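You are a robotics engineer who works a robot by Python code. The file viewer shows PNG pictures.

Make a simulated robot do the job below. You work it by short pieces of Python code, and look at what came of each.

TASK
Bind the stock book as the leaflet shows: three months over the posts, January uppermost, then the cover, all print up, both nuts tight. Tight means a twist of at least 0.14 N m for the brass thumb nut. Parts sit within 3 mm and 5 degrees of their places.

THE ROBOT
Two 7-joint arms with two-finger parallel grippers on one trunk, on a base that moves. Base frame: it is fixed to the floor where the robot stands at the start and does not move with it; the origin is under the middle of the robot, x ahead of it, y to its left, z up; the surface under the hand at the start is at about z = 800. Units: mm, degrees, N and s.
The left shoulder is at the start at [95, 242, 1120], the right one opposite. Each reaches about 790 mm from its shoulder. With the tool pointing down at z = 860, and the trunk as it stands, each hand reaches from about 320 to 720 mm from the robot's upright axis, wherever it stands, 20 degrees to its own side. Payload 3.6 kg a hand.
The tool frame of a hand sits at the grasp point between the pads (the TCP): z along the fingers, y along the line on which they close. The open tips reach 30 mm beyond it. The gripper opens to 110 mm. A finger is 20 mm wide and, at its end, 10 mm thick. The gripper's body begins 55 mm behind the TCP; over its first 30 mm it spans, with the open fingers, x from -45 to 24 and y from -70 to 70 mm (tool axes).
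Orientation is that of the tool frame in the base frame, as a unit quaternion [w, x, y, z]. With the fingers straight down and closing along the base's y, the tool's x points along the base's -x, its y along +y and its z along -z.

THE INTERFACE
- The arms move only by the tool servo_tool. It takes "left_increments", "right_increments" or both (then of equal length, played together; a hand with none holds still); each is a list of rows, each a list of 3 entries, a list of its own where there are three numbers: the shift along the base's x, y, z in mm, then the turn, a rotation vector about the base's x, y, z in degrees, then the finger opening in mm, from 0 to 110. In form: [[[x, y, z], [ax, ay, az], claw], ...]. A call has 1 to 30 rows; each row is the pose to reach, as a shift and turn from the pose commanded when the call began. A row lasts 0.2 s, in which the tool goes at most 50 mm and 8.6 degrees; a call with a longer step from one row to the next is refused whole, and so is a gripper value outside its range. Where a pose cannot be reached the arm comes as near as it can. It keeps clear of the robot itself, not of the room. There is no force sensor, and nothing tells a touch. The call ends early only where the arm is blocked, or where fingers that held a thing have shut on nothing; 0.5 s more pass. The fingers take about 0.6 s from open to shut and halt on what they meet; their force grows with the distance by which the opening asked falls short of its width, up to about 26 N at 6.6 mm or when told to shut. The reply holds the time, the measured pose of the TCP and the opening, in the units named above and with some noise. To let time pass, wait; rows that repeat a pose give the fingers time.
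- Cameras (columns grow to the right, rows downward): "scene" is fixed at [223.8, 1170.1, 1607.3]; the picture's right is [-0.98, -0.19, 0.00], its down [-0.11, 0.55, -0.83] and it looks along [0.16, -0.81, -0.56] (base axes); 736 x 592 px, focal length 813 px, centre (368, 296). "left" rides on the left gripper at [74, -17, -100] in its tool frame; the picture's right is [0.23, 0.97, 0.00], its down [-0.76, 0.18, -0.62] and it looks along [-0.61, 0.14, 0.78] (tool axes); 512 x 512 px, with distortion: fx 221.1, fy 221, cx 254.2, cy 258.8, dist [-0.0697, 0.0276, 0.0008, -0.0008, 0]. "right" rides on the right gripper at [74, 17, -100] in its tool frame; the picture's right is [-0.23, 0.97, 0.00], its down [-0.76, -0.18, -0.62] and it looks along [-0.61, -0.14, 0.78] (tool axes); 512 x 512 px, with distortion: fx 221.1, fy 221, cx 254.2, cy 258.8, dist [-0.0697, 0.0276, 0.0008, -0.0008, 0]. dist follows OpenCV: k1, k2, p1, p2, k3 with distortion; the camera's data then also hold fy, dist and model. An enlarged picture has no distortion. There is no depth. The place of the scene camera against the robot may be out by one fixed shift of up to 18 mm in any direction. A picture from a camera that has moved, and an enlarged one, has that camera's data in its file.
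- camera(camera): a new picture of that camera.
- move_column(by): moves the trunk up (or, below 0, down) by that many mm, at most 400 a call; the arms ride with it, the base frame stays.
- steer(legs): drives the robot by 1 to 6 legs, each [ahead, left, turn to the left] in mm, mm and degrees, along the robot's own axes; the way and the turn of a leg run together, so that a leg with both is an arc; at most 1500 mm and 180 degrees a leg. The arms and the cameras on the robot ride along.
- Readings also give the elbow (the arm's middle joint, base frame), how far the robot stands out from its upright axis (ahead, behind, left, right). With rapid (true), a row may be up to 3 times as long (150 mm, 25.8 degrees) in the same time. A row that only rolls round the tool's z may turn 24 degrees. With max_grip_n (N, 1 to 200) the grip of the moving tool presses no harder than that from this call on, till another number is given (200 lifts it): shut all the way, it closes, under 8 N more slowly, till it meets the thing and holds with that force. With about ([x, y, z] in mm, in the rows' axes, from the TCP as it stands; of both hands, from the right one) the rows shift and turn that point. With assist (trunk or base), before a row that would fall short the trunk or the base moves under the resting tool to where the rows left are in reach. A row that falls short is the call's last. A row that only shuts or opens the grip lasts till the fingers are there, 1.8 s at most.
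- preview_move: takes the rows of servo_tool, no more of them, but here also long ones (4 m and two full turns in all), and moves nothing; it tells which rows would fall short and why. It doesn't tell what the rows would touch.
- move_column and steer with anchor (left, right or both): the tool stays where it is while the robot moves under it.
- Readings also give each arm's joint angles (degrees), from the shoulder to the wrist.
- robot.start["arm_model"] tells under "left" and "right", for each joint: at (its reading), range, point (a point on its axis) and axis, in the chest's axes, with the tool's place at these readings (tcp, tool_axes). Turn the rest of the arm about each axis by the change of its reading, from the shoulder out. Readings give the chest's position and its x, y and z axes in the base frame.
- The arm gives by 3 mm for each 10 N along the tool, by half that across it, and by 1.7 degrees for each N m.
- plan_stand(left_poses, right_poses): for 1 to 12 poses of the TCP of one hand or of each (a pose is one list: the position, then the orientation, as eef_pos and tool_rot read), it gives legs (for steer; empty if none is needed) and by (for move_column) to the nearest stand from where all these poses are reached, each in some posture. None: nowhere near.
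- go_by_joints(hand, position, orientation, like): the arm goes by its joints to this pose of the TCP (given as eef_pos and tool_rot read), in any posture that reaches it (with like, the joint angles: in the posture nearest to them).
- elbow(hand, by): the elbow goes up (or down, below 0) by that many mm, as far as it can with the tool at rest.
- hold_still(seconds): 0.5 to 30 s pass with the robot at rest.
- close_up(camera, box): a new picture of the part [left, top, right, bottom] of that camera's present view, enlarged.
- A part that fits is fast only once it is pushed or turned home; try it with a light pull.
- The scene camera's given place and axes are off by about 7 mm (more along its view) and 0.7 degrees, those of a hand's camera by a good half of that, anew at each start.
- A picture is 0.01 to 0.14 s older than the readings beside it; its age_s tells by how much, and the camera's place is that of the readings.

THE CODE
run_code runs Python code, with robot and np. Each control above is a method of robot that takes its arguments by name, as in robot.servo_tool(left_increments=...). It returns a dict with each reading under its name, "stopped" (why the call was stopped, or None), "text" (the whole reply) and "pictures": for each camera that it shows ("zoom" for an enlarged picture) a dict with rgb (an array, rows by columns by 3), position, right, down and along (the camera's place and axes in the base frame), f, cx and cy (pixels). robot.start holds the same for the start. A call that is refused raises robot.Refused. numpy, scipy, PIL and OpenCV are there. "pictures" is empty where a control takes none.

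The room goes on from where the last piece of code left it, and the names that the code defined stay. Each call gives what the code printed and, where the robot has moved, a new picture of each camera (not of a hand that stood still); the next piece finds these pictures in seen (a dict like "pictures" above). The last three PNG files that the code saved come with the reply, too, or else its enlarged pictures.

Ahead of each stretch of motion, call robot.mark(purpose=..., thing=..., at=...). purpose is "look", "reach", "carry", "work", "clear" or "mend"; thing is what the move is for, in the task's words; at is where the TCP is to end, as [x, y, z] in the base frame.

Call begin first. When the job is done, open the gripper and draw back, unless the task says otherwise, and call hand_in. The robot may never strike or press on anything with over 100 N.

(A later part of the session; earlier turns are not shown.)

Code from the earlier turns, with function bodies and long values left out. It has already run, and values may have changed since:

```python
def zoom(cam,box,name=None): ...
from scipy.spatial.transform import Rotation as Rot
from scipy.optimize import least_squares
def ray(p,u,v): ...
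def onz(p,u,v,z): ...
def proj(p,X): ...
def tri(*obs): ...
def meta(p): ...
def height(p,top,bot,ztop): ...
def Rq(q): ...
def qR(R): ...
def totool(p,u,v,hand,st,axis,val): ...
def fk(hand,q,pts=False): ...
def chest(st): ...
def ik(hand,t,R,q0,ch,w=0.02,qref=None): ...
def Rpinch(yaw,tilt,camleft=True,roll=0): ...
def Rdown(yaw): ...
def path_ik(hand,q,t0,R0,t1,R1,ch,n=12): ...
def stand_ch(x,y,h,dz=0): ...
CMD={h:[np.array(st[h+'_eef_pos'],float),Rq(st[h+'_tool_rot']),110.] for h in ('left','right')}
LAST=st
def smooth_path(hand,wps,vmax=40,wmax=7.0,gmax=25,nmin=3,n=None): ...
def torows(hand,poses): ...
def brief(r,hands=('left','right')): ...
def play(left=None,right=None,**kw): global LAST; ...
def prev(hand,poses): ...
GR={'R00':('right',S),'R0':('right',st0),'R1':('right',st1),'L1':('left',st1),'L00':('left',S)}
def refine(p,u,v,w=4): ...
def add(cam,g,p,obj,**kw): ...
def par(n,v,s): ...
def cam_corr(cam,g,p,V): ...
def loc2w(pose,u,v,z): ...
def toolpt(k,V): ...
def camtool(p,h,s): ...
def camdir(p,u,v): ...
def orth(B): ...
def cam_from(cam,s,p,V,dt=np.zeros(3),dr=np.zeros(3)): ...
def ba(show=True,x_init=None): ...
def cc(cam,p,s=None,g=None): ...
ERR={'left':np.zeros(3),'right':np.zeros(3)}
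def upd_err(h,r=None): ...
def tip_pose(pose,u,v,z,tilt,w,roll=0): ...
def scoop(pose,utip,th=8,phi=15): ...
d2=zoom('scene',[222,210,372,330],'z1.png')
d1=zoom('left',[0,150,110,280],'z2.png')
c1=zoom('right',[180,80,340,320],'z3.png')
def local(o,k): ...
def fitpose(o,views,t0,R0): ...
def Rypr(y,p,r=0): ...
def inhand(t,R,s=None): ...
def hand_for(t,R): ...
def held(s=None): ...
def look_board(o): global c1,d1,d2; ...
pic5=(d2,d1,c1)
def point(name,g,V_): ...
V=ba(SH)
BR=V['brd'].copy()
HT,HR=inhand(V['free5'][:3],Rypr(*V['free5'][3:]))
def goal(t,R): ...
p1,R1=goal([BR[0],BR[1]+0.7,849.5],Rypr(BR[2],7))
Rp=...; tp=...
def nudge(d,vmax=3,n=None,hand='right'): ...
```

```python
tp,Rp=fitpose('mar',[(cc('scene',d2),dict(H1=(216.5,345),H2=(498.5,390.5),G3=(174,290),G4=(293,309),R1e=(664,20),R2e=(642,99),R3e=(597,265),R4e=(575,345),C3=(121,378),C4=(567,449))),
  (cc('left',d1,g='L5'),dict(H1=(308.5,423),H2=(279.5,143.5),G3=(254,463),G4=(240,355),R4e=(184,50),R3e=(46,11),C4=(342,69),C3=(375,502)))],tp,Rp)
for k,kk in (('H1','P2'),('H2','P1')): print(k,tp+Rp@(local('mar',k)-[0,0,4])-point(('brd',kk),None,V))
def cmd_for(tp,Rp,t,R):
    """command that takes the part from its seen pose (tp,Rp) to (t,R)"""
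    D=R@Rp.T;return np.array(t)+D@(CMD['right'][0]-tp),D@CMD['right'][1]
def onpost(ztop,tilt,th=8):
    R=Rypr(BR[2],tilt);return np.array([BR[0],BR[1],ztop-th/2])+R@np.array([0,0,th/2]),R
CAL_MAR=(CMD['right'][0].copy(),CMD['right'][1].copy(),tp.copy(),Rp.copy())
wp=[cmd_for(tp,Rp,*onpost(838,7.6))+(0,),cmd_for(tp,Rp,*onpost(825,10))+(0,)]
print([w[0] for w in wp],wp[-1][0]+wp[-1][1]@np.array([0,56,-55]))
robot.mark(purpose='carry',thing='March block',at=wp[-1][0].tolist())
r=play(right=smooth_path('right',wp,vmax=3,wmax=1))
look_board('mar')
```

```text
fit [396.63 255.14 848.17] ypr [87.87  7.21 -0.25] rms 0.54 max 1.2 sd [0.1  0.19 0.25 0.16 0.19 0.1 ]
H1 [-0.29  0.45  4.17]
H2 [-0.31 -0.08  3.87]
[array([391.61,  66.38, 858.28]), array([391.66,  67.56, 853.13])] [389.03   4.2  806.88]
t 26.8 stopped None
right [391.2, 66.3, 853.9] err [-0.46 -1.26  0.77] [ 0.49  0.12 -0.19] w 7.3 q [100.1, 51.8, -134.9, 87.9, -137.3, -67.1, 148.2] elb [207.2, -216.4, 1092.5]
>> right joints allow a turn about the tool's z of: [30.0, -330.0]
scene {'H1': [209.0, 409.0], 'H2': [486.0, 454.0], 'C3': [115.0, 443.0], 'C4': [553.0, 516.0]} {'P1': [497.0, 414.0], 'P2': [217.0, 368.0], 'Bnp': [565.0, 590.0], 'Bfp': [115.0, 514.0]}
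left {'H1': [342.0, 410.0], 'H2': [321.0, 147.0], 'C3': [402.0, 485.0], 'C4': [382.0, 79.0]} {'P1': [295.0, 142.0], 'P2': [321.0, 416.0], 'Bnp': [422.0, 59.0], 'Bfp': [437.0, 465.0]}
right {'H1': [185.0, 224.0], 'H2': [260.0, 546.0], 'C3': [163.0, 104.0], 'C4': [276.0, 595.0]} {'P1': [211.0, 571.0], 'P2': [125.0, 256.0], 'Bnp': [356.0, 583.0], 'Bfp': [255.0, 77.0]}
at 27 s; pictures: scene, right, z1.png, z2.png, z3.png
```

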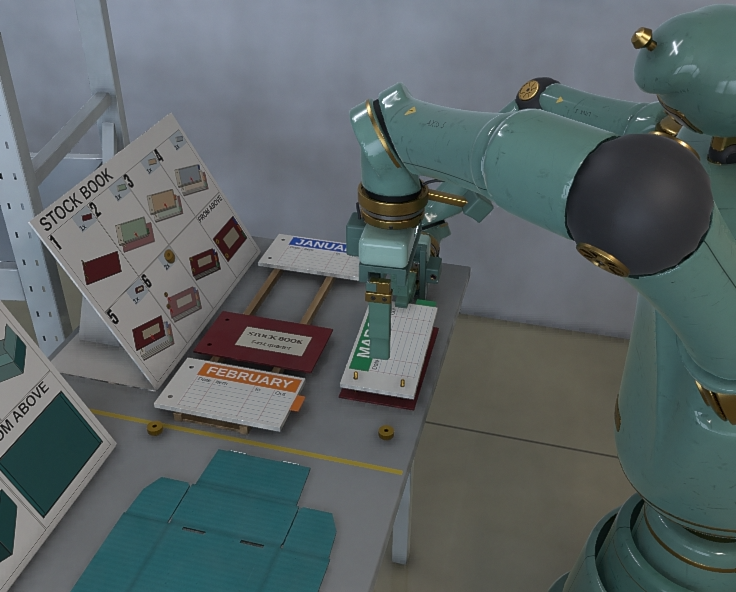

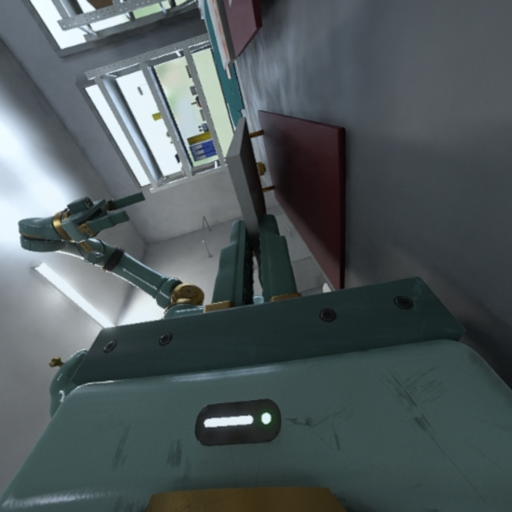

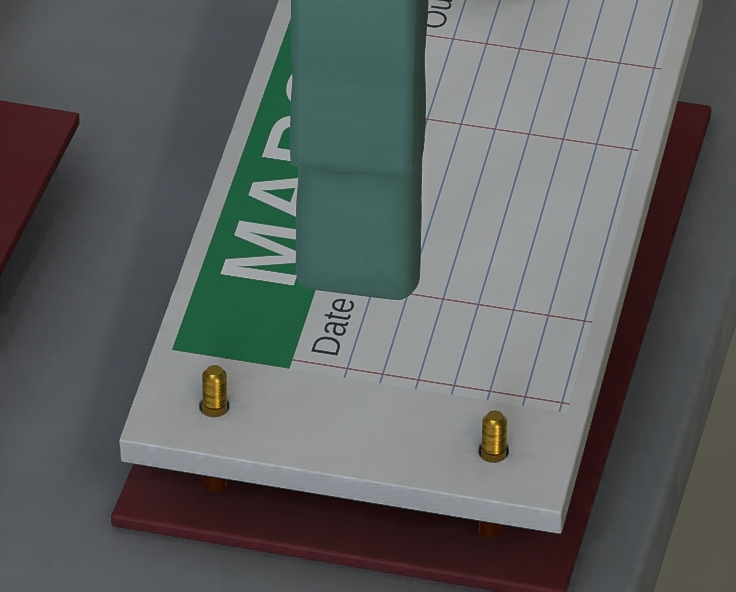

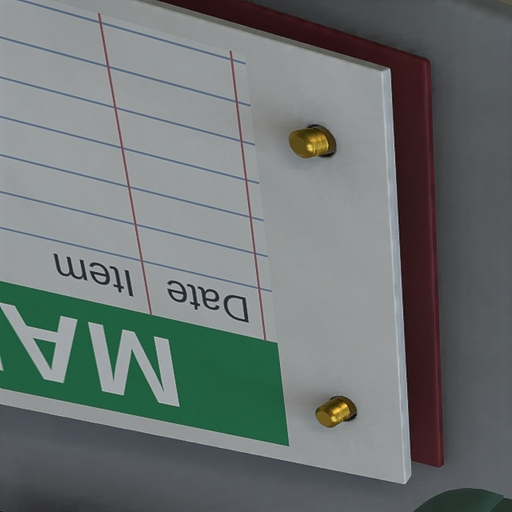

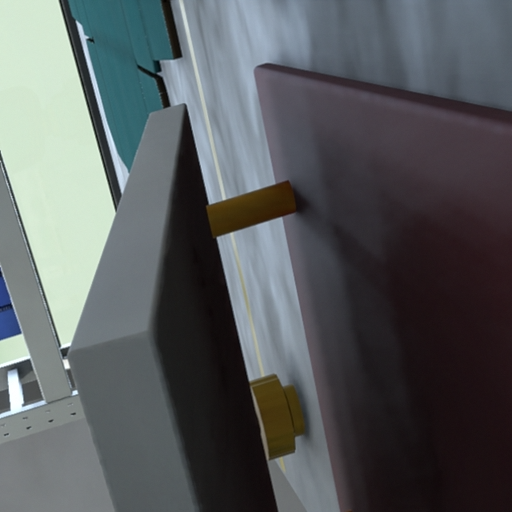

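```python
def release_path(zsurf,w0=7.3,back=24,tilt1=28):
    p0,R0,_=CMD['right'];tip0=p0+R0@np.array([0,w0/2,30.])
    yaw=np.degrees(np.arctan2(R0[1,2],R0[0,2]));t0=-np.degrees(np.arcsin(R0[2,2]))
    a=np.array([np.cos(np.radians(yaw)),np.sin(np.radians(yaw)),0])
    z1=zsurf+1.0+10*np.cos(np.radians(tilt1))
    keys=[(14,0,0.06,0),(24,0.03,0.17,0.3),(40,0.14,0.32,1),(58,0.32,0.47,1.6),(78,0.54,0.6,2.2),(96,0.76,0.72,2.8),(110,0.92,0.82,3.3),(110,1,0.94,4.5),(110,1,1,7),(110,1,1,11),(110,1,1,16),(110,1,1,21),(110,1,1,back+1),(110,1,0.97,back+4)]
    out=[]
    for w,st_,sz,b in keys:
        R=Rpinch(yaw,t0+(tilt1-t0)*st_,False);tip=tip0-a*b;tip[2]=tip0[2]+(z1-tip0[2])*sz
        out.append((tip-R@np.array([0,w/2,30.]),R,w))
    return out
ps=release_path(803.6)
for p in ps: print(p[0],p[2])
if prev('right',ps):
    robot.mark(purpose='clear',thing='March block',at=ps[-1][0].tolist())
    r=play(right=ps)
    d2=zoom('scene',[320,290,470,420],'z1.png')
    d1=zoom('left',[65,95,155,185],'z2.png')
```

```text
[391.68  68.1  854.57] 14
[391.7   68.79 856.33] 24
[391.76  70.37 860.45] 40
[391.9   73.7  865.87] 58
[392.1   79.05 872.67] 78
[392.35  85.41 878.15] 96
[392.57  90.95 881.65] 110
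[392.59  91.37 877.95] 110
[392.49  88.87 876.08] 110
[392.33  84.88 876.08] 110
[392.14  79.88 876.08] 110
[391.94  74.88 876.08] 110
[391.78  70.89 876.08] 110
[391.67  67.89 877.01] 110
14 every row is in reach
t 30.0 stopped None
right [391.4, 67.5, 877.1] err [-0.27 -0.39  0.09] [-0.15  0.02 -0.01] w 110.0 q [120.9, 50.6, -147.8, 100.0, -154.1, -47.3, 156.5] elb [205.1, -213.1, 1166.0]
>> right joints allow a turn about the tool's z of: [10.0, -330.0]
at 30 s; pictures: scene, right, z1.png, z2.png
```

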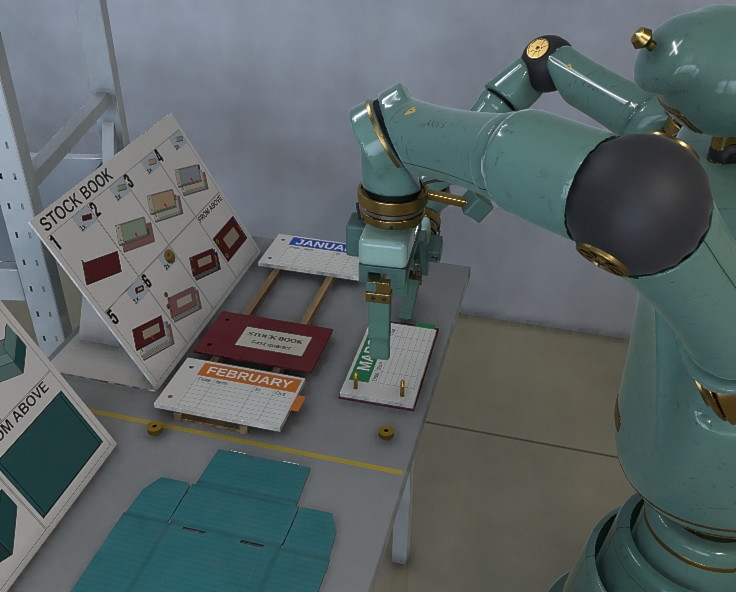

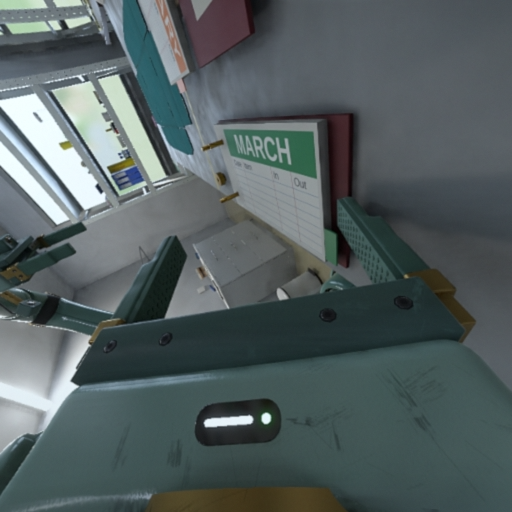

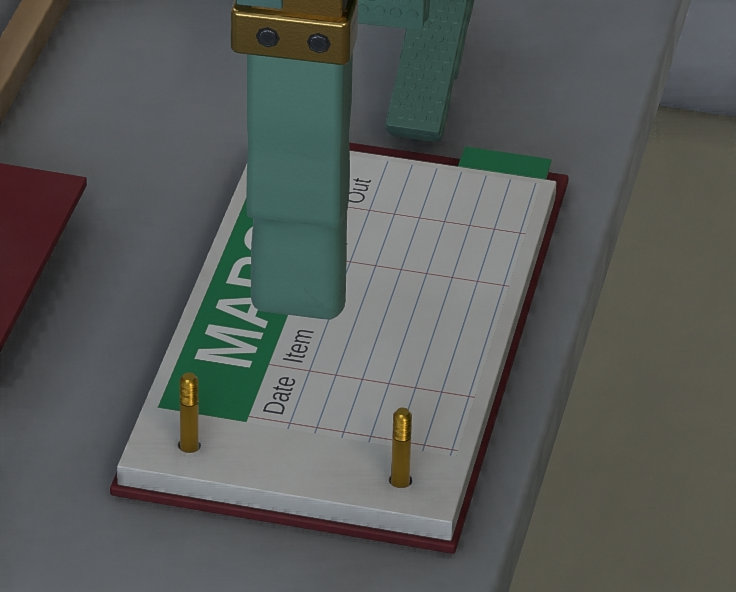

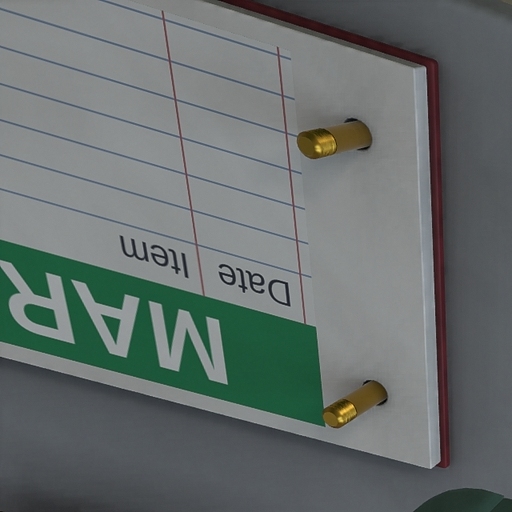

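```python
def fitboard(views,z=None):
    def f(x):
        W=dict(V,brd=x);return np.concatenate([proj(cam,point(('brd',k),None,W))[0]-uv for cam,d in views for k,uv in d.items()])
    r=least_squares(f,BR);print('board',r.x,'res',r.fun.round(1));return r.x
BR=fitboard([(cc('scene',d2),dict(P1=(402.5,411),P2=(189.5,376))),(cc('left',d1,g='L5'),dict(P1=(307.5,144),P2=(332,417)))])
ERR['right']=np.array([0,-0.5,0.])
wp=[([400,62,900],Rpinch(80,25,False),110),([445,190,935],Rpinch(38,17,False),110),([466,305,918],Rpinch(2,11,False),110),tip_pose(V['feb'],-194,0,816,9,110)]
ps=smooth_path('right',wp,wmax=7,vmax=30)
# clearance of lower finger / body / camera over the posts
def clear_pts(p,R,w):
    pts=[[x,w/2+14,z] for x in(-12,12) for z in np.linspace(-70,30,11)]+[[x,56,z] for x in (-25,0,24) for z in (-55,-75,-100)]+[[x,33,z] for x in (65,80,95) for z in (-92,-108,-124)]
    return p+np.array(pts)@R.T
posts=[loc2w(BR,0,s*35,840) for s in(1,-1)]
print(np.round([min(np.linalg.norm(np.c_[(c-q)[:,:2],np.maximum(0,c[:,2]-840)],axis=1).min() for q in posts) for c in [clear_pts(*p) for p in ps]]))
if prev('right',ps):
    robot.mark(purpose='reach',thing='February block',at=wp[-1][0].tolist())
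    r=play(right=ps)
    c1=zoom('right',[260,90,400,290],'z1.png')
    C1=cc('right',c1)
    for k in ('C1','C1b','G1','G2','C2','T1','T2','R1e','H1','H2'): print(k,proj(C1,point(('feb',k),None,V)))
    d2=zoom('scene',[260,345,383,444],'z2.png')
    GR['tmp']=('right',LAST)
    print([proj(cc('scene',d2),point(('tool',k),'tmp',V)) for k in ('Fpp','Fmp')])
```

```text
board [396.91 257.63  87.4 ] res [ 0.7  1.4  0.3  1.6 -0.7  0.5 -1.   0.8]
[197. 199. 199. 195. 181. 158. 130. 101.  74.  53.  37.  26.  26.  26.  37.  41.  34.  22.  19.]
19 right hand would fall short: row 10, 11, 12, 13, 14, 15, 16, 17, 18, 19 (row 10: joint 5 at its end (1 is at the shoulder); short by 19.0 mm and 5.0 degrees; another posture of the arm reaches the last pose; with assist the robot looks for a place from which the rows are in reach)
at 30 s; pictures: scene
```

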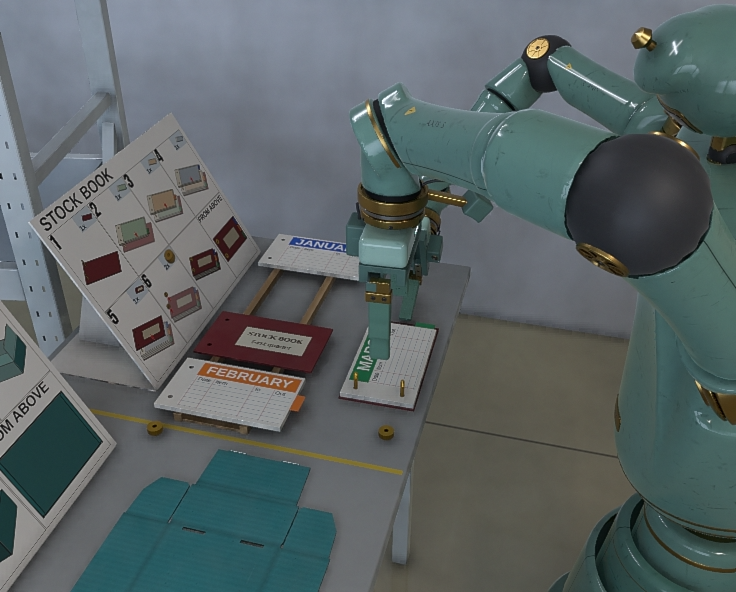

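```python
def chk(ps):
    print(np.round([min(np.linalg.norm(np.c_[(c-q)[:,:2],np.maximum(0,c[:,2]-840)],axis=1).min() for q in posts) for c in [clear_pts(*p) for p in ps]]))
    print(np.round([clear_pts(*p)[:,2].min() for p in ps]))
def sim(hand,ps,step=2):
    q=np.array(LAST[hand+'_joint angles'],float);ch=chest(LAST)
    for i,(p,R,w) in enumerate(ps):
        q,e,pts=ik(hand,p,R,q,ch)
        if i%step==0 or i==len(ps)-1: print(i,np.round(q),round(e,1),np.round(pts[3]),np.round(pts[5]))
wp=[([402,66,900],Rpinch(74,12,False),110),([445,185,925],Rpinch(36,4,False),110),([466,305,915],Rpinch(2,7,False),110),tip_pose(V['feb'],-194,0,816,9,110)]
ps=smooth_path('right',wp,wmax=6.5,vmax=28)
chk(ps);prev('right',ps);sim('right',ps)
```

```text
[196. 195. 193. 189. 185. 177. 169. 151. 128. 103.  78.  59.  45.  28.  16.  15.  26.  37.  37.  29.  21.  19.]
[803. 805. 808. 813. 819. 826. 831. 837. 843. 848. 852. 854. 854. 853. 851. 849. 846. 842. 829. 814. 805. 802.]
22 every row is in reach
0 [ 119.   52. -145.  100. -157.  -47.  158.] 0.0 [ 202. -218. 1158.] [ 384. -101.  966.]
2 [ 117.   55. -143.  101. -154.  -46.  156.] 0.0 [ 192. -227. 1149.] [ 376. -106.  961.]
4 [ 112.   59. -137.  102. -148.  -44.  150.] 0.0 [ 175. -241. 1130.] [ 361. -112.  950.]
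6 [ 104.   64. -127.  107. -138.  -36.  136.] 0.0 [ 155. -254. 1107.] [ 338. -103.  941.]
8 [  82.   65. -101.  115. -108.  -16.   94.] 0.0 [ 146. -253. 1060.] [316. -50. 943.]
10 [  91.   53. -113.  120.  -41.  -39.   45.] 0.0 [ 201. -216. 1068.] [301.  25. 942.]
12 [  86.   40. -109.  120.  -16.  -64.   36.] 0.0 [ 241. -164. 1041.] [287. 103. 939.]
14 [  78.   26. -100.  114.    1.  -87.   33.] 0.0 [265. -93. 998.] [278. 191. 941.]
16 [  71.   11.  -92.  103.    7. -104.   33.] 0.0 [264. -15. 958.] [276. 274. 939.]
18 [  67.    4.  -89.   93.    8. -110.   35.] 0.0 [254.  27. 940.] [280. 315. 927.]
20 [  65.    1.  -89.   88.    7. -110.   37.] 0.0 [246.  43. 931.] [282. 330. 907.]
21 [  64.    0.  -89.   87.    7. -110.   37.] 0.0 [245.  45. 930.] [282. 331. 905.]
at 30 s; pictures: scene
```

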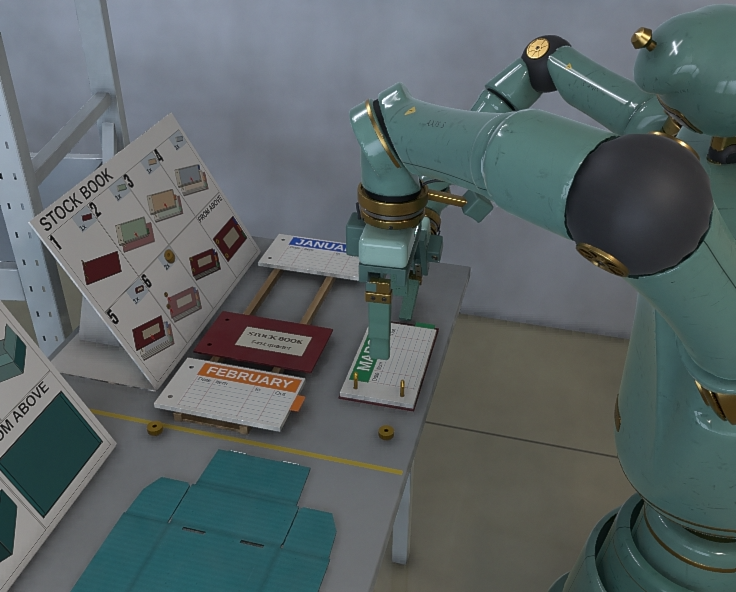

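```python
wp=[([402,66,902],Rpinch(74,8,False),110),([445,185,932],Rpinch(36,0,False),110),([466,305,922],Rpinch(2,6,False),110),tip_pose(V['feb'],-194,0,815,9,110)]
ps=smooth_path('right',wp,wmax=6,vmax=26)
chk(ps)
def look_pick(o,sbox=None):
    global c1,d2
    c1=zoom('right',[240,100,400,290],'z1.png')
    C1=cc('right',c1)
    print({k:proj(C1,point((o,k),None,V))[0].round(0).tolist() for k in (('C1','C1b','G1','G2','G3','C2','R1e','H1','H2') if o!='cov' else ('C1','C2','C3','H1','H2'))})
    if sbox:
        d2=zoom('scene',sbox,'z2.png')
        GR['tmp']=('right',LAST)
        print([proj(cc('scene',d2),point(('tool',k),'tmp',V)) for k in ('Fpp','Fmp')]);del GR['tmp']
if prev('right',ps):
    robot.mark(purpose='reach',thing='February block',at=wp[-1][0].tolist())
    r=play(right=ps)
    look_pick('feb',[260,345,383,444])
```

```text
[196. 195. 193. 190. 186. 181. 173. 166. 153. 134. 111.  89.  70.  57.  45.  30.  22.  21.  29.  39.  40.  38.  26.  20.  18.]
[802. 804. 806. 810. 815. 821. 827. 834. 840. 846. 852. 858. 861. 863. 862. 861. 859. 857. 854. 850. 840. 824. 811. 804. 801.]
25 every row is in reach
t 35.3 stopped None
right [469.5, 320.0, 874.5] err [-0.24  0.08  0.48] [-0.14 -0.05  0.26] w 110.0 q [55.4, -0.5, -79.3, 87.1, -6.1, -102.3, 25.4] elb [218.6, 47.0, 897.3]
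>> right joints allow a turn about the tool's z of: [140.0, -260.0]
{'C1': [220.0, 61.0], 'C1b': [254.0, 51.0], 'G1': [216.0, 84.0], 'G2': [226.0, 210.0], 'G3': [95.0, 48.0], 'C2': [246.0, 430.0], 'R1e': [210.0, 368.0], 'H1': [96.0, 81.0], 'H2': [123.0, 222.0]}
[array([[296.16, 354.96]]), array([[270.57, 407.63]])]
at 35 s; pictures: scene, right, z1.png, z2.png
```

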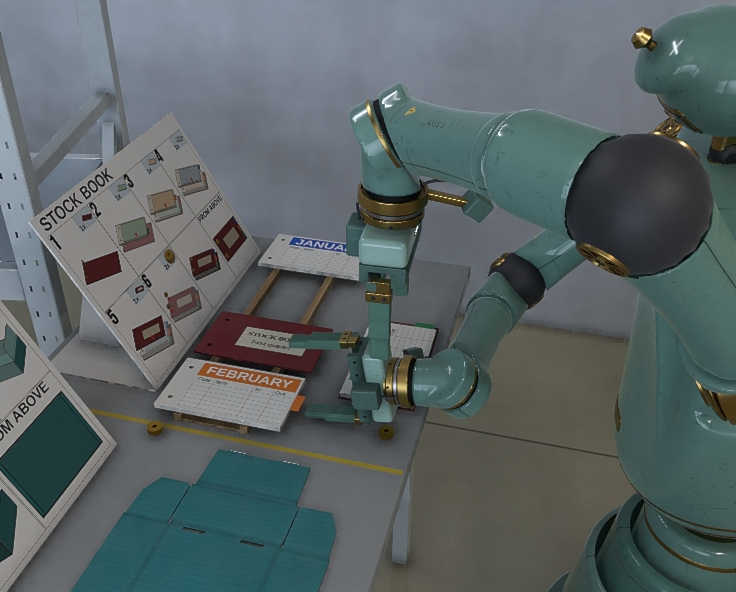

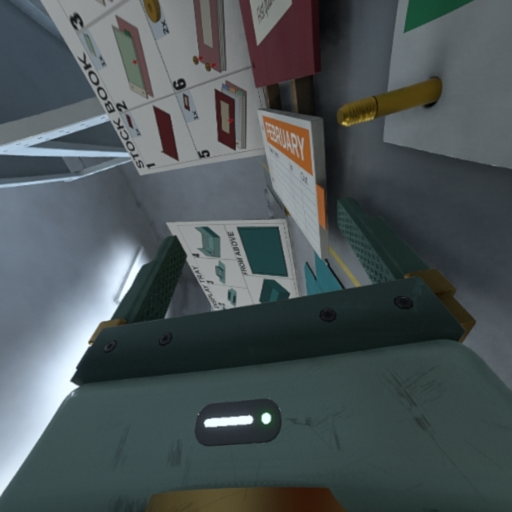

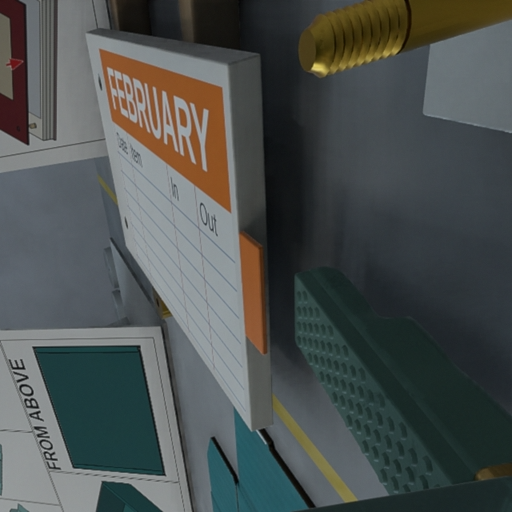

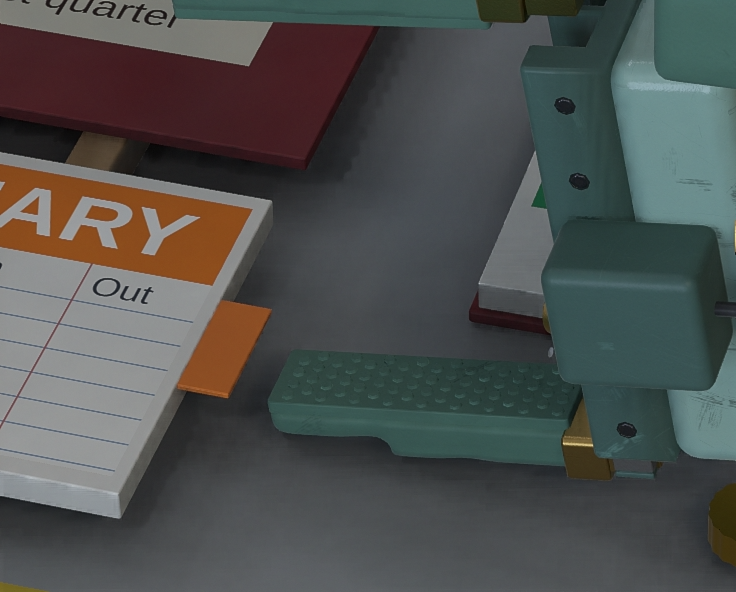

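```python
def fittool(o,p,d,hand='right',extra=None):
    """true tool pose from the hand camera's view of a part at its known place"""
    def f(x):
        cam=cam_from(hand,LAST,p,V,x[:3],x[3:])
        res=[(proj(cam,point((o,k),None,V))[0]-uv)/(2.0 if k[0] in 'CT' else 1) for k,uv in d.items()]
        if extra:
            R=Rot.from_rotvec(np.radians(x[3:])).as_matrix()@Rq(LAST[hand+'_tool_rot']);t=np.array(LAST[hand+'_eef_pos'])+x[:3]
            res+=[(proj(extra[0],t+R@toolpt(k,V))[0]-uv)/2.5 for k,uv in extra[1].items()]
        return np.r_[np.concatenate(res),x[:3]/1.0,x[3:]/0.25]
    r=least_squares(f,np.zeros(6));x=r.x
    R=Rot.from_rotvec(np.radians(x[3:])).as_matrix()@Rq(LAST[hand+'_tool_rot']);t=np.array(LAST[hand+'_eef_pos'])+x[:3]
    tip=np.array([0,55,30.]);e=(t+R@tip)-(CMD[hand][0]+CMD[hand][1]@tip)
    print('offset',x,'rms',np.sqrt((r.fun**2).mean()).round(2),'tip',t+R@tip,'tip err',e);return e
ERR['right']=fittool('feb',c1,dict(G1=(222,87),G2=(231,212),G3=(99,50),H1=(100,83),H2=(126,224),C1=(227,63),C1b=(260,55),C2=(251,430)),extra=(cc('scene',d2),dict(Fpp=(293,350),Fmp=(268,402))))
VOFF=0
wp=[tip_pose(V['feb'],-181,0,811.6,9,110),tip_pose(V['feb'],-157.5,0,811.0,9,110)]
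robot.mark(purpose='reach',thing='February block',at=wp[-1][0].tolist())
r=play(right=smooth_path('right',wp,vmax=8))
look_pick('feb',[260,345,383,444])
```

```text
offset [ 0.6  -0.68  1.07 -0.03 -0.11 -0.14] rms 0.49 tip [491.25 317.92 816.61] tip err [ 0.52 -0.72  1.61]
t 36.9 stopped None
right [505.7, 317.1, 869.9] err [ 0.05 -0.83  1.5 ] [-0.19  0.13  0.32] w 110.0 q [59.8, -1.0, -80.3, 79.9, -4.8, -96.4, 26.7] elb [229.2, 50.1, 914.6]
>> right joints allow a turn about the tool's z of: [160.0, -250.0]
{'C1': [268.0, 89.0], 'C1b': [312.0, 76.0], 'G1': [261.0, 116.0], 'G2': [266.0, 266.0], 'G3': [100.0, 58.0], 'C2': [279.0, 508.0], 'R1e': [234.0, 427.0], 'H1': [100.0, 95.0], 'H2': [129.0, 246.0]}
[array([[156.12, 341.44]]), array([[128.98, 393.5 ]])]
at 37 s; pictures: scene, right, z1.png, z2.png
```

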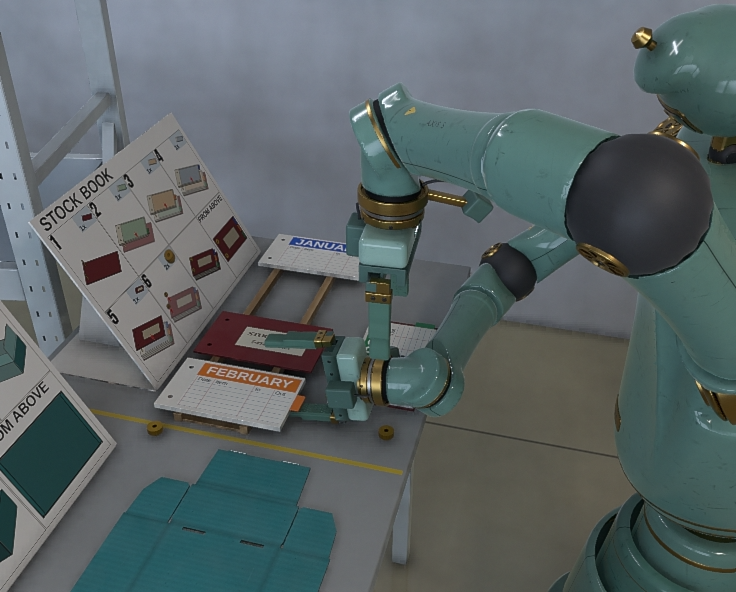

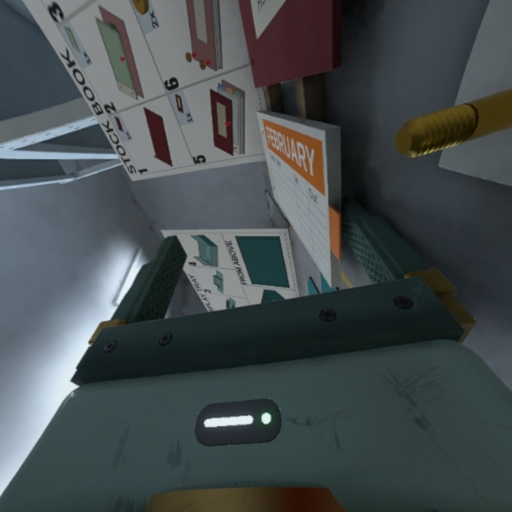

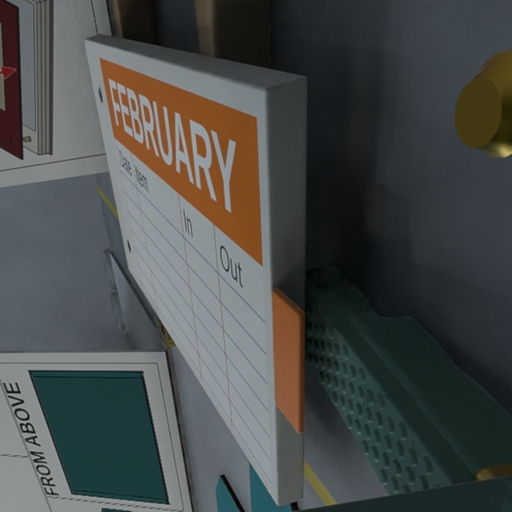

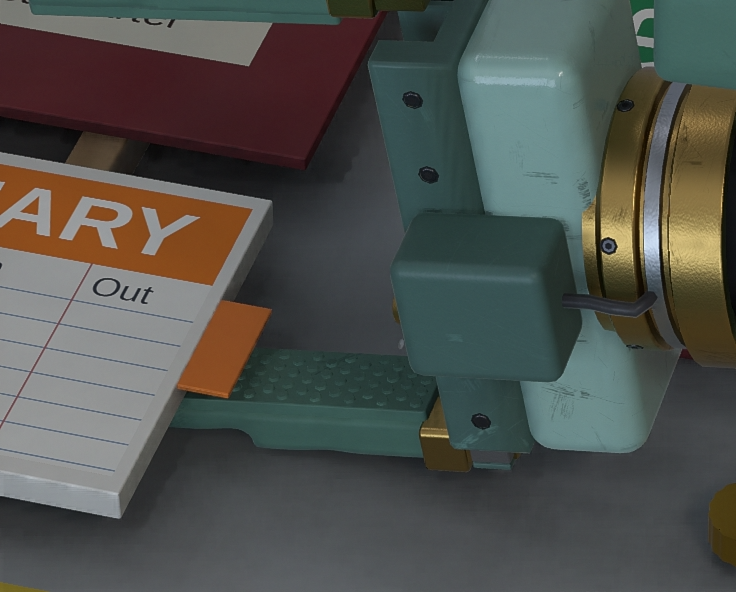

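```python
ps=scoop(V['feb'],-157.5)
robot.mark(purpose='reach',thing='February block',at=ps[-1][0].tolist())
r=play(right=ps)
c1=zoom('right',[215,100,300,185],'z1.png')
d2=zoom('scene',[145,320,315,440],'z2.png')
```

```text
t 39.2 stopped None
right [504.4, 317.8, 860.9] err [ 0.85 -0.26  0.34] [-0.09  0.06  0.13] w 7.7 q [59.0, -1.4, -77.5, 80.8, 0.5, -96.7, 22.9] elb [227.5, 52.2, 911.2]
>> right joints allow a turn about the tool's z of: [140.0, -250.0]
at 39 s; pictures: scene, right, z1.png, z2.png
```

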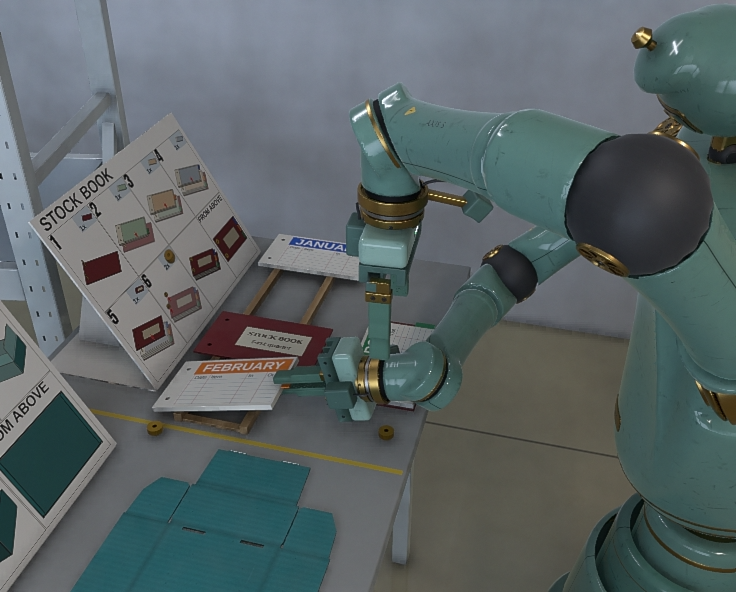

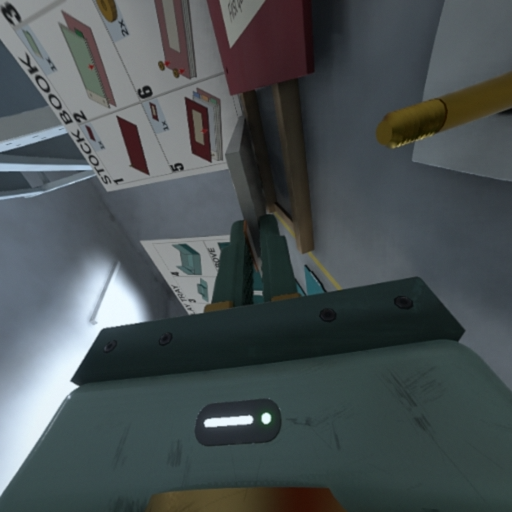

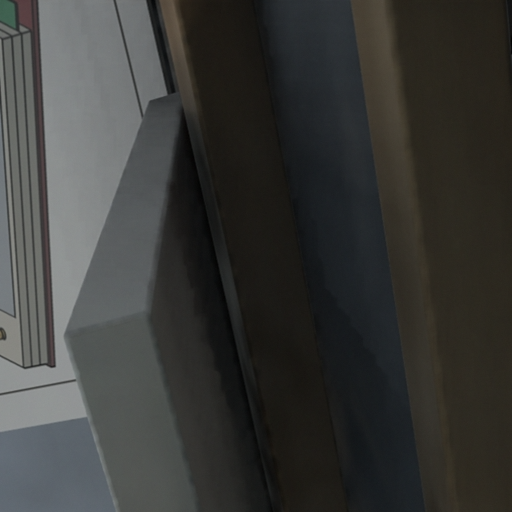

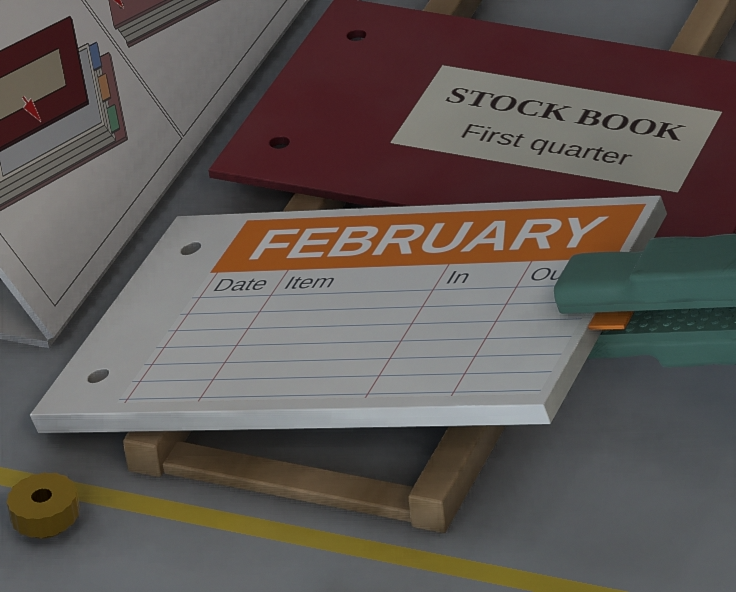

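```python
ID={'right_eef_pos':[0,0,0],'right_tool_rot':[1,0,0,0]}
HR0=np.array([[0,-1,0],[0,0,-1],[1,0,0.]])
def inhand_model(x,th=8,o='mar'):
    # x: side offset, depth of near edge along tool z, yaw, sag
    R=HR0@Rypr(x[2],x[3]);un=(V['cdim'] if o=='cov' else V['dim'])[1]
    return np.array([x[0],0,x[1]+7])-R@np.array([un+7,0,-th/2]),R
def fit_inhand(o,p,d,x0,th=8):
    cam=cam_from('right',ID,p,V)
    def loc(k): return local(o,k[:2])-[0,0,th if k[-1]=='b' else 0]
    def f(x):
        t,R=inhand_model(x,th,o)
        return np.r_[np.concatenate([(proj(cam,t+R@loc(k))[0]-uv)/2 for k,uv in d.items()]),(x-x0)/[1.5,2,0.4,3]]
    r=least_squares(f,np.array(x0,float));print('in hand',r.x,r.fun.round(1));return r.x
xm=fit_inhand('mar',pic5[2],dict(C3=(163,108),C3b=(200,98),C1=(69,354),C1b=(155,332)),[-3,15,0,0.5])
xf=fit_inhand('feb',c1,dict(C3=(149,101),C1=(64,335),C1b=(149,314)),[0,14,0,0])
# how the true hand lay against its command when March was lined up
tm,Rm_=inhand_model(xm);pc,Rc,tpm,Rpm=CAL_MAR
Rtrue=Rpm@Rm_.T;ptrue=tpm-Rtrue@tm
PL_dp=ptrue-pc;PL_dR=Rtrue@Rc.T;print(PL_dp,np.degrees(Rot.from_matrix(PL_dR).as_rotvec()))
xf[3]=xm[3]
HT,HR=inhand_model(xf);print(HT)
def hover_cmd(z,tilt,th=8):
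    p,R=hand_for(*onpost(z,tilt,th));return p-PL_dp,PL_dR.T@R
p1,R1=hover_cmd(854,6.5)
wp=[([497,315,900],Rpinch(-2,5,False),0),([470,255,920],Rpinch(18,2,False),0),([425,135,912],Rpinch(55,1,False),0),(p1,R1,0)]
ps=smooth_path('right',wp,wmax=5.5,vmax=22)
posts=[loc2w(BR,0,s*35,840) for s in(1,-1)]
chk(ps)
print(np.round([min((p+R@(HT+HR@local('mar',k)))[2] for k in ('C3b','C4b')) for p,R,g in ps]))
print(np.round([max((p+R@(HT+HR@local('mar',k)))[0] for k in ('C3b','C4b')) for p,R,g in ps]))
ok=prev('right',ps);sim('right',ps,3)
```

```text
in hand [-2.22 17.66 -0.44  0.49] [-0.1  0.4  0.1 -0.1 -0.4  0.3 -0.6 -0.1  0.5  1.3 -1.1 -0. ]
in hand [-0.49 16.96 -0.49 -0.26] [ 0.1  0.4 -0.9  0.7  0.  -0.6 -0.3  1.5 -1.2 -0.1]
[-0.69 -2.23  0.9 ] [-0.11 -0.09  0.16]
[  0.95  -2.58 191.37]
[ 24.  27.  32.  37.  38.  28.  22.  28.  33.  47.  64.  79.  83.  91. 100. 109. 119. 128. 138. 147. 153. 157. 159. 161. 161.]
[822. 827. 835. 844. 850. 856. 862. 865. 866. 865. 865. 863. 862. 860. 858. 856. 854. 849. 843. 837. 831. 827. 823. 821. 820.]
[805. 816. 833. 856. 878. 888. 897. 904. 907. 908. 907. 907. 906. 905. 904. 901. 895. 886. 877. 867. 859. 852. 848. 845. 844.]
[706. 706. 706. 706. 704. 700. 696. 689. 682. 673. 662. 649. 635. 619. 602. 583. 564. 543. 521. 501. 484. 471. 461. 456. 454.]
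25 every row is in reach
0 [ 59.  -1. -78.  81.   0. -97.  23.] 0.0 [229.  54. 914.] [320. 329. 910.]
3 [ 60.   0. -79.  84.  -4. -98.  24.] 0.0 [233.  46. 917.] [312. 325. 918.]
6 [ 64.  13. -84. 100.  -7. -90.  23.] 0.0 [243. -23. 930.] [296. 261. 926.]
9 [ 70.  32. -92. 114. -15. -69.  25.] 0.0 [ 233. -125.  971.] [289. 155. 926.]
12 [ 73.  49. -96. 117. -40. -40.  35.] 0.0 [ 194. -201. 1010.] [298.  55. 921.]
15 [  82.   59. -106.  112.  -98.  -29.   89.] 0.0 [ 169. -235. 1051.] [319. -28. 915.]
18 [  99.   58. -127.  102. -127.  -48.  130.] 0.0 [ 183. -234. 1092.] [348. -85. 907.]
21 [ 101.   54. -133.   92. -134.  -64.  145.] 0.0 [ 198. -223. 1097.] [ 374. -113.  895.]
24 [ 100.   53. -134.   89. -135.  -69.  149.] 0.0 [ 203. -218. 1095.] [ 382. -119.  890.]
at 39 s; pictures: scene
```

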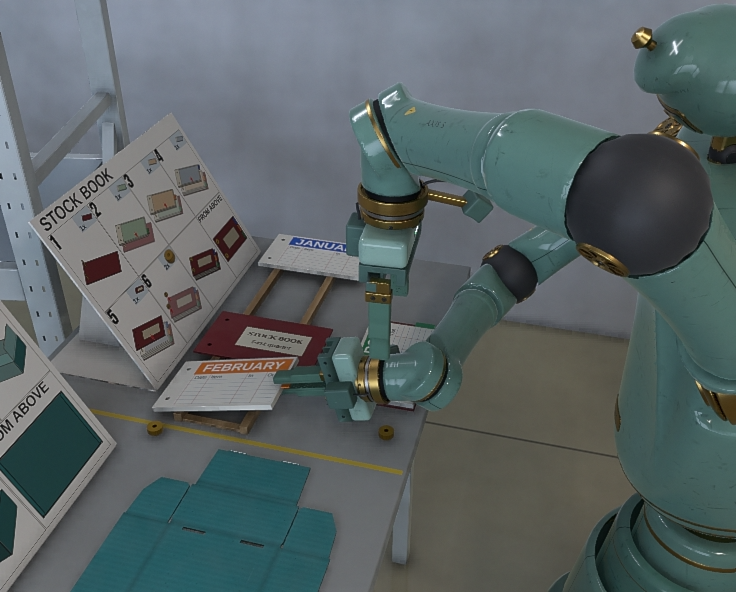

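```python
ps=smooth_path('right',wp,wmax=5.5,vmax=22,n=30)
robot.mark(purpose='carry',thing='February block',at=p1.tolist())
r=play(right=ps)
look_board('feb')
```

```text
t 45.5 stopped None
right [388.9, 69.2, 870.3] err [-0.79 -0.69 -0.26] [0.07 0.15 0.06] w 7.7 q [96.1, 55.0, -126.8, 89.3, -141.4, -67.5, 152.0] elb [192.6, -225.6, 1084.1]
>> right joints allow a turn about the tool's z of: [30.0, -340.0]
scene {'H1': [212.0, 339.0], 'H2': [494.0, 384.0], 'C3': [116.0, 371.0], 'C4': [562.0, 443.0]} {'P1': [495.0, 422.0], 'P2': [215.0, 376.0], 'Bnp': [563.0, 599.0], 'Bfp': [112.0, 522.0]}
left {'H1': [317.0, 434.0], 'H2': [290.0, 153.0], 'C3': [382.0, 513.0], 'C4': [354.0, 80.0]} {'P1': [307.0, 144.0], 'P2': [331.0, 418.0], 'Bnp': [434.0, 61.0], 'Bfp': [447.0, 467.0]}
right {'H1': [183.0, 219.0], 'H2': [260.0, 541.0], 'C3': [160.0, 98.0], 'C4': [276.0, 590.0]} {'P1': [315.0, 529.0], 'P2': [245.0, 202.0], 'Bnp': [459.0, 545.0], 'Bfp': [384.0, 18.0]}
at 46 s; pictures: scene, right, z1.png, z2.png, z3.png
```

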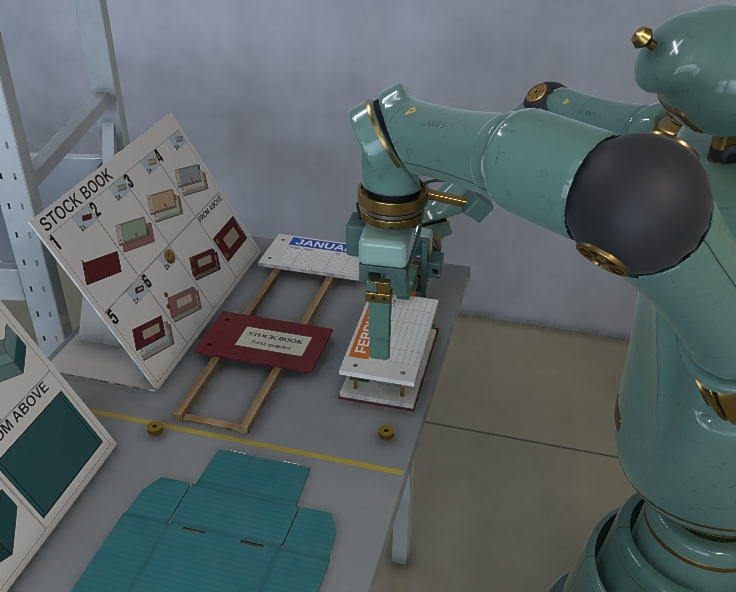

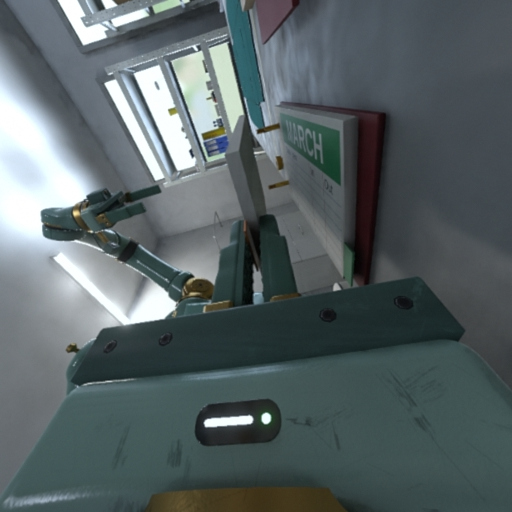

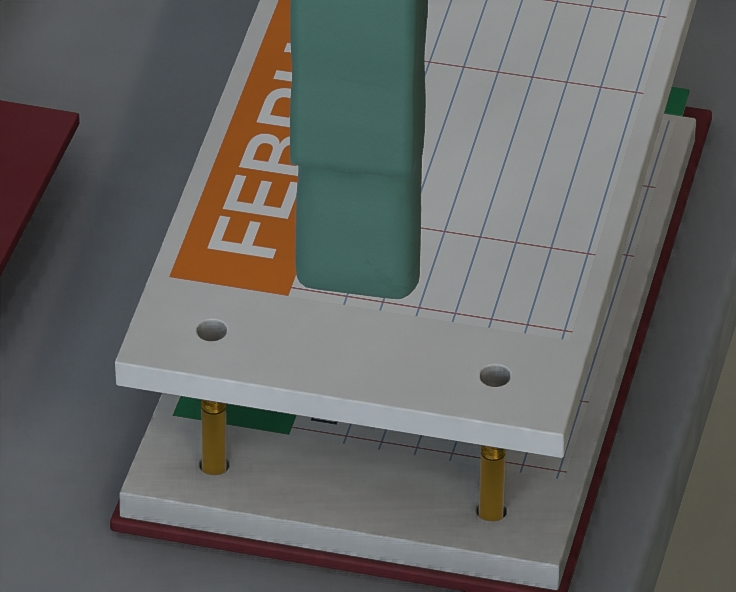

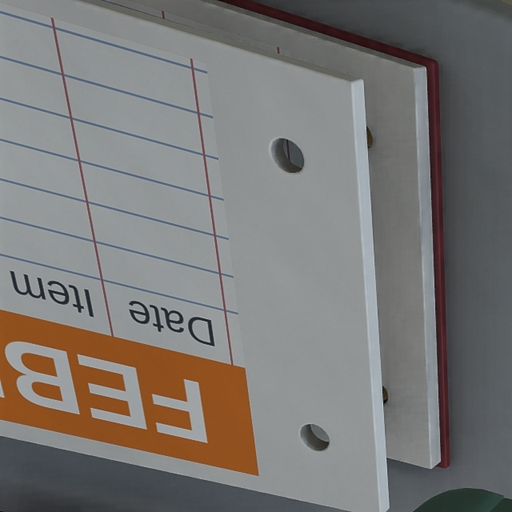

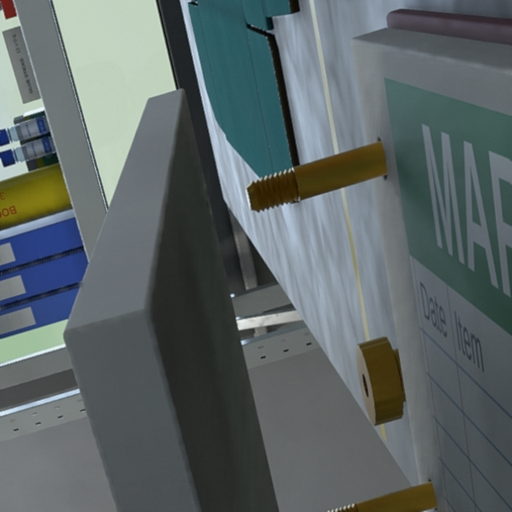

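```python
tp,Rp=fitpose('feb',[(cc('scene',d2),dict(H1=(211.5,330),H2=(495,375.5),G3=(169,276),G4=(289,295),R1e=(667,17),R2e=(644,94),R3e=(596,255),R4e=(573,332),C3=(115,362),C4=(563,434))),
  (cc('left',d1,g='L5'),dict(H1=(315,437),H2=(287.5,155),G3=(259,476),G4=(245,368),R4e=(191,59),R3e=(52,18),C4=(351,81)))],*held())
def offs(o,th=8):
    for k,kk in (('H1','P2'),('H2','P1')): print(k,tp+Rp@(local(o,k)-[0,0,th/2])-point(('brd',kk),None,dict(V,brd=BR)))
offs('feb')
p1,R1=cmd_for(tp,Rp,*onpost(848.7,6.3))
print(p1-CMD['right'][0])
robot.mark(purpose='carry',thing='February block',at=p1.tolist())
r=play(right=smooth_path('right',[(p1,R1,0)],vmax=3))
look_board('feb')
```

```text
fit [396.7  261.08 857.43] ypr [87.29  5.37  0.2 ] rms 0.59 max 1.4 sd [0.1  0.19 0.24 0.16 0.18 0.1 ]
H1 [-0.25  3.   13.14]
H2 [-0.24  3.16 13.38]
[ 0.63 -2.79 -5.64]
t 46.6 stopped None
right [390.3, 66.3, 864.5] err [-0.02 -0.8  -0.42] [ 0.27 -0.09 -0.13] w 7.7 q [95.9, 54.8, -127.1, 88.5, -141.9, -67.5, 151.7] elb [195.6, -226.9, 1078.7]
>> right joints allow a turn about the tool's z of: [30.0, -330.0]
scene {'H1': [208.0, 356.0], 'H2': [488.0, 403.0], 'C3': [113.0, 388.0], 'C4': [556.0, 463.0]} {'P1': [495.0, 422.0], 'P2': [215.0, 376.0], 'Bnp': [563.0, 599.0], 'Bfp': [112.0, 522.0]}
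left {'H1': [319.0, 429.0], 'H2': [294.0, 154.0], 'C3': [383.0, 507.0], 'C4': [357.0, 83.0]} {'P1': [307.0, 145.0], 'P2': [331.0, 418.0], 'Bnp': [434.0, 61.0], 'Bfp': [447.0, 468.0]}
right {'H1': [183.0, 219.0], 'H2': [260.0, 541.0], 'C3': [160.0, 98.0], 'C4': [276.0, 590.0]} {'P1': [281.0, 541.0], 'P2': [209.0, 221.0], 'Bnp': [423.0, 558.0], 'Bfp': [345.0, 42.0]}
at 47 s; pictures: scene, right, z1.png, z2.png, z3.png
```

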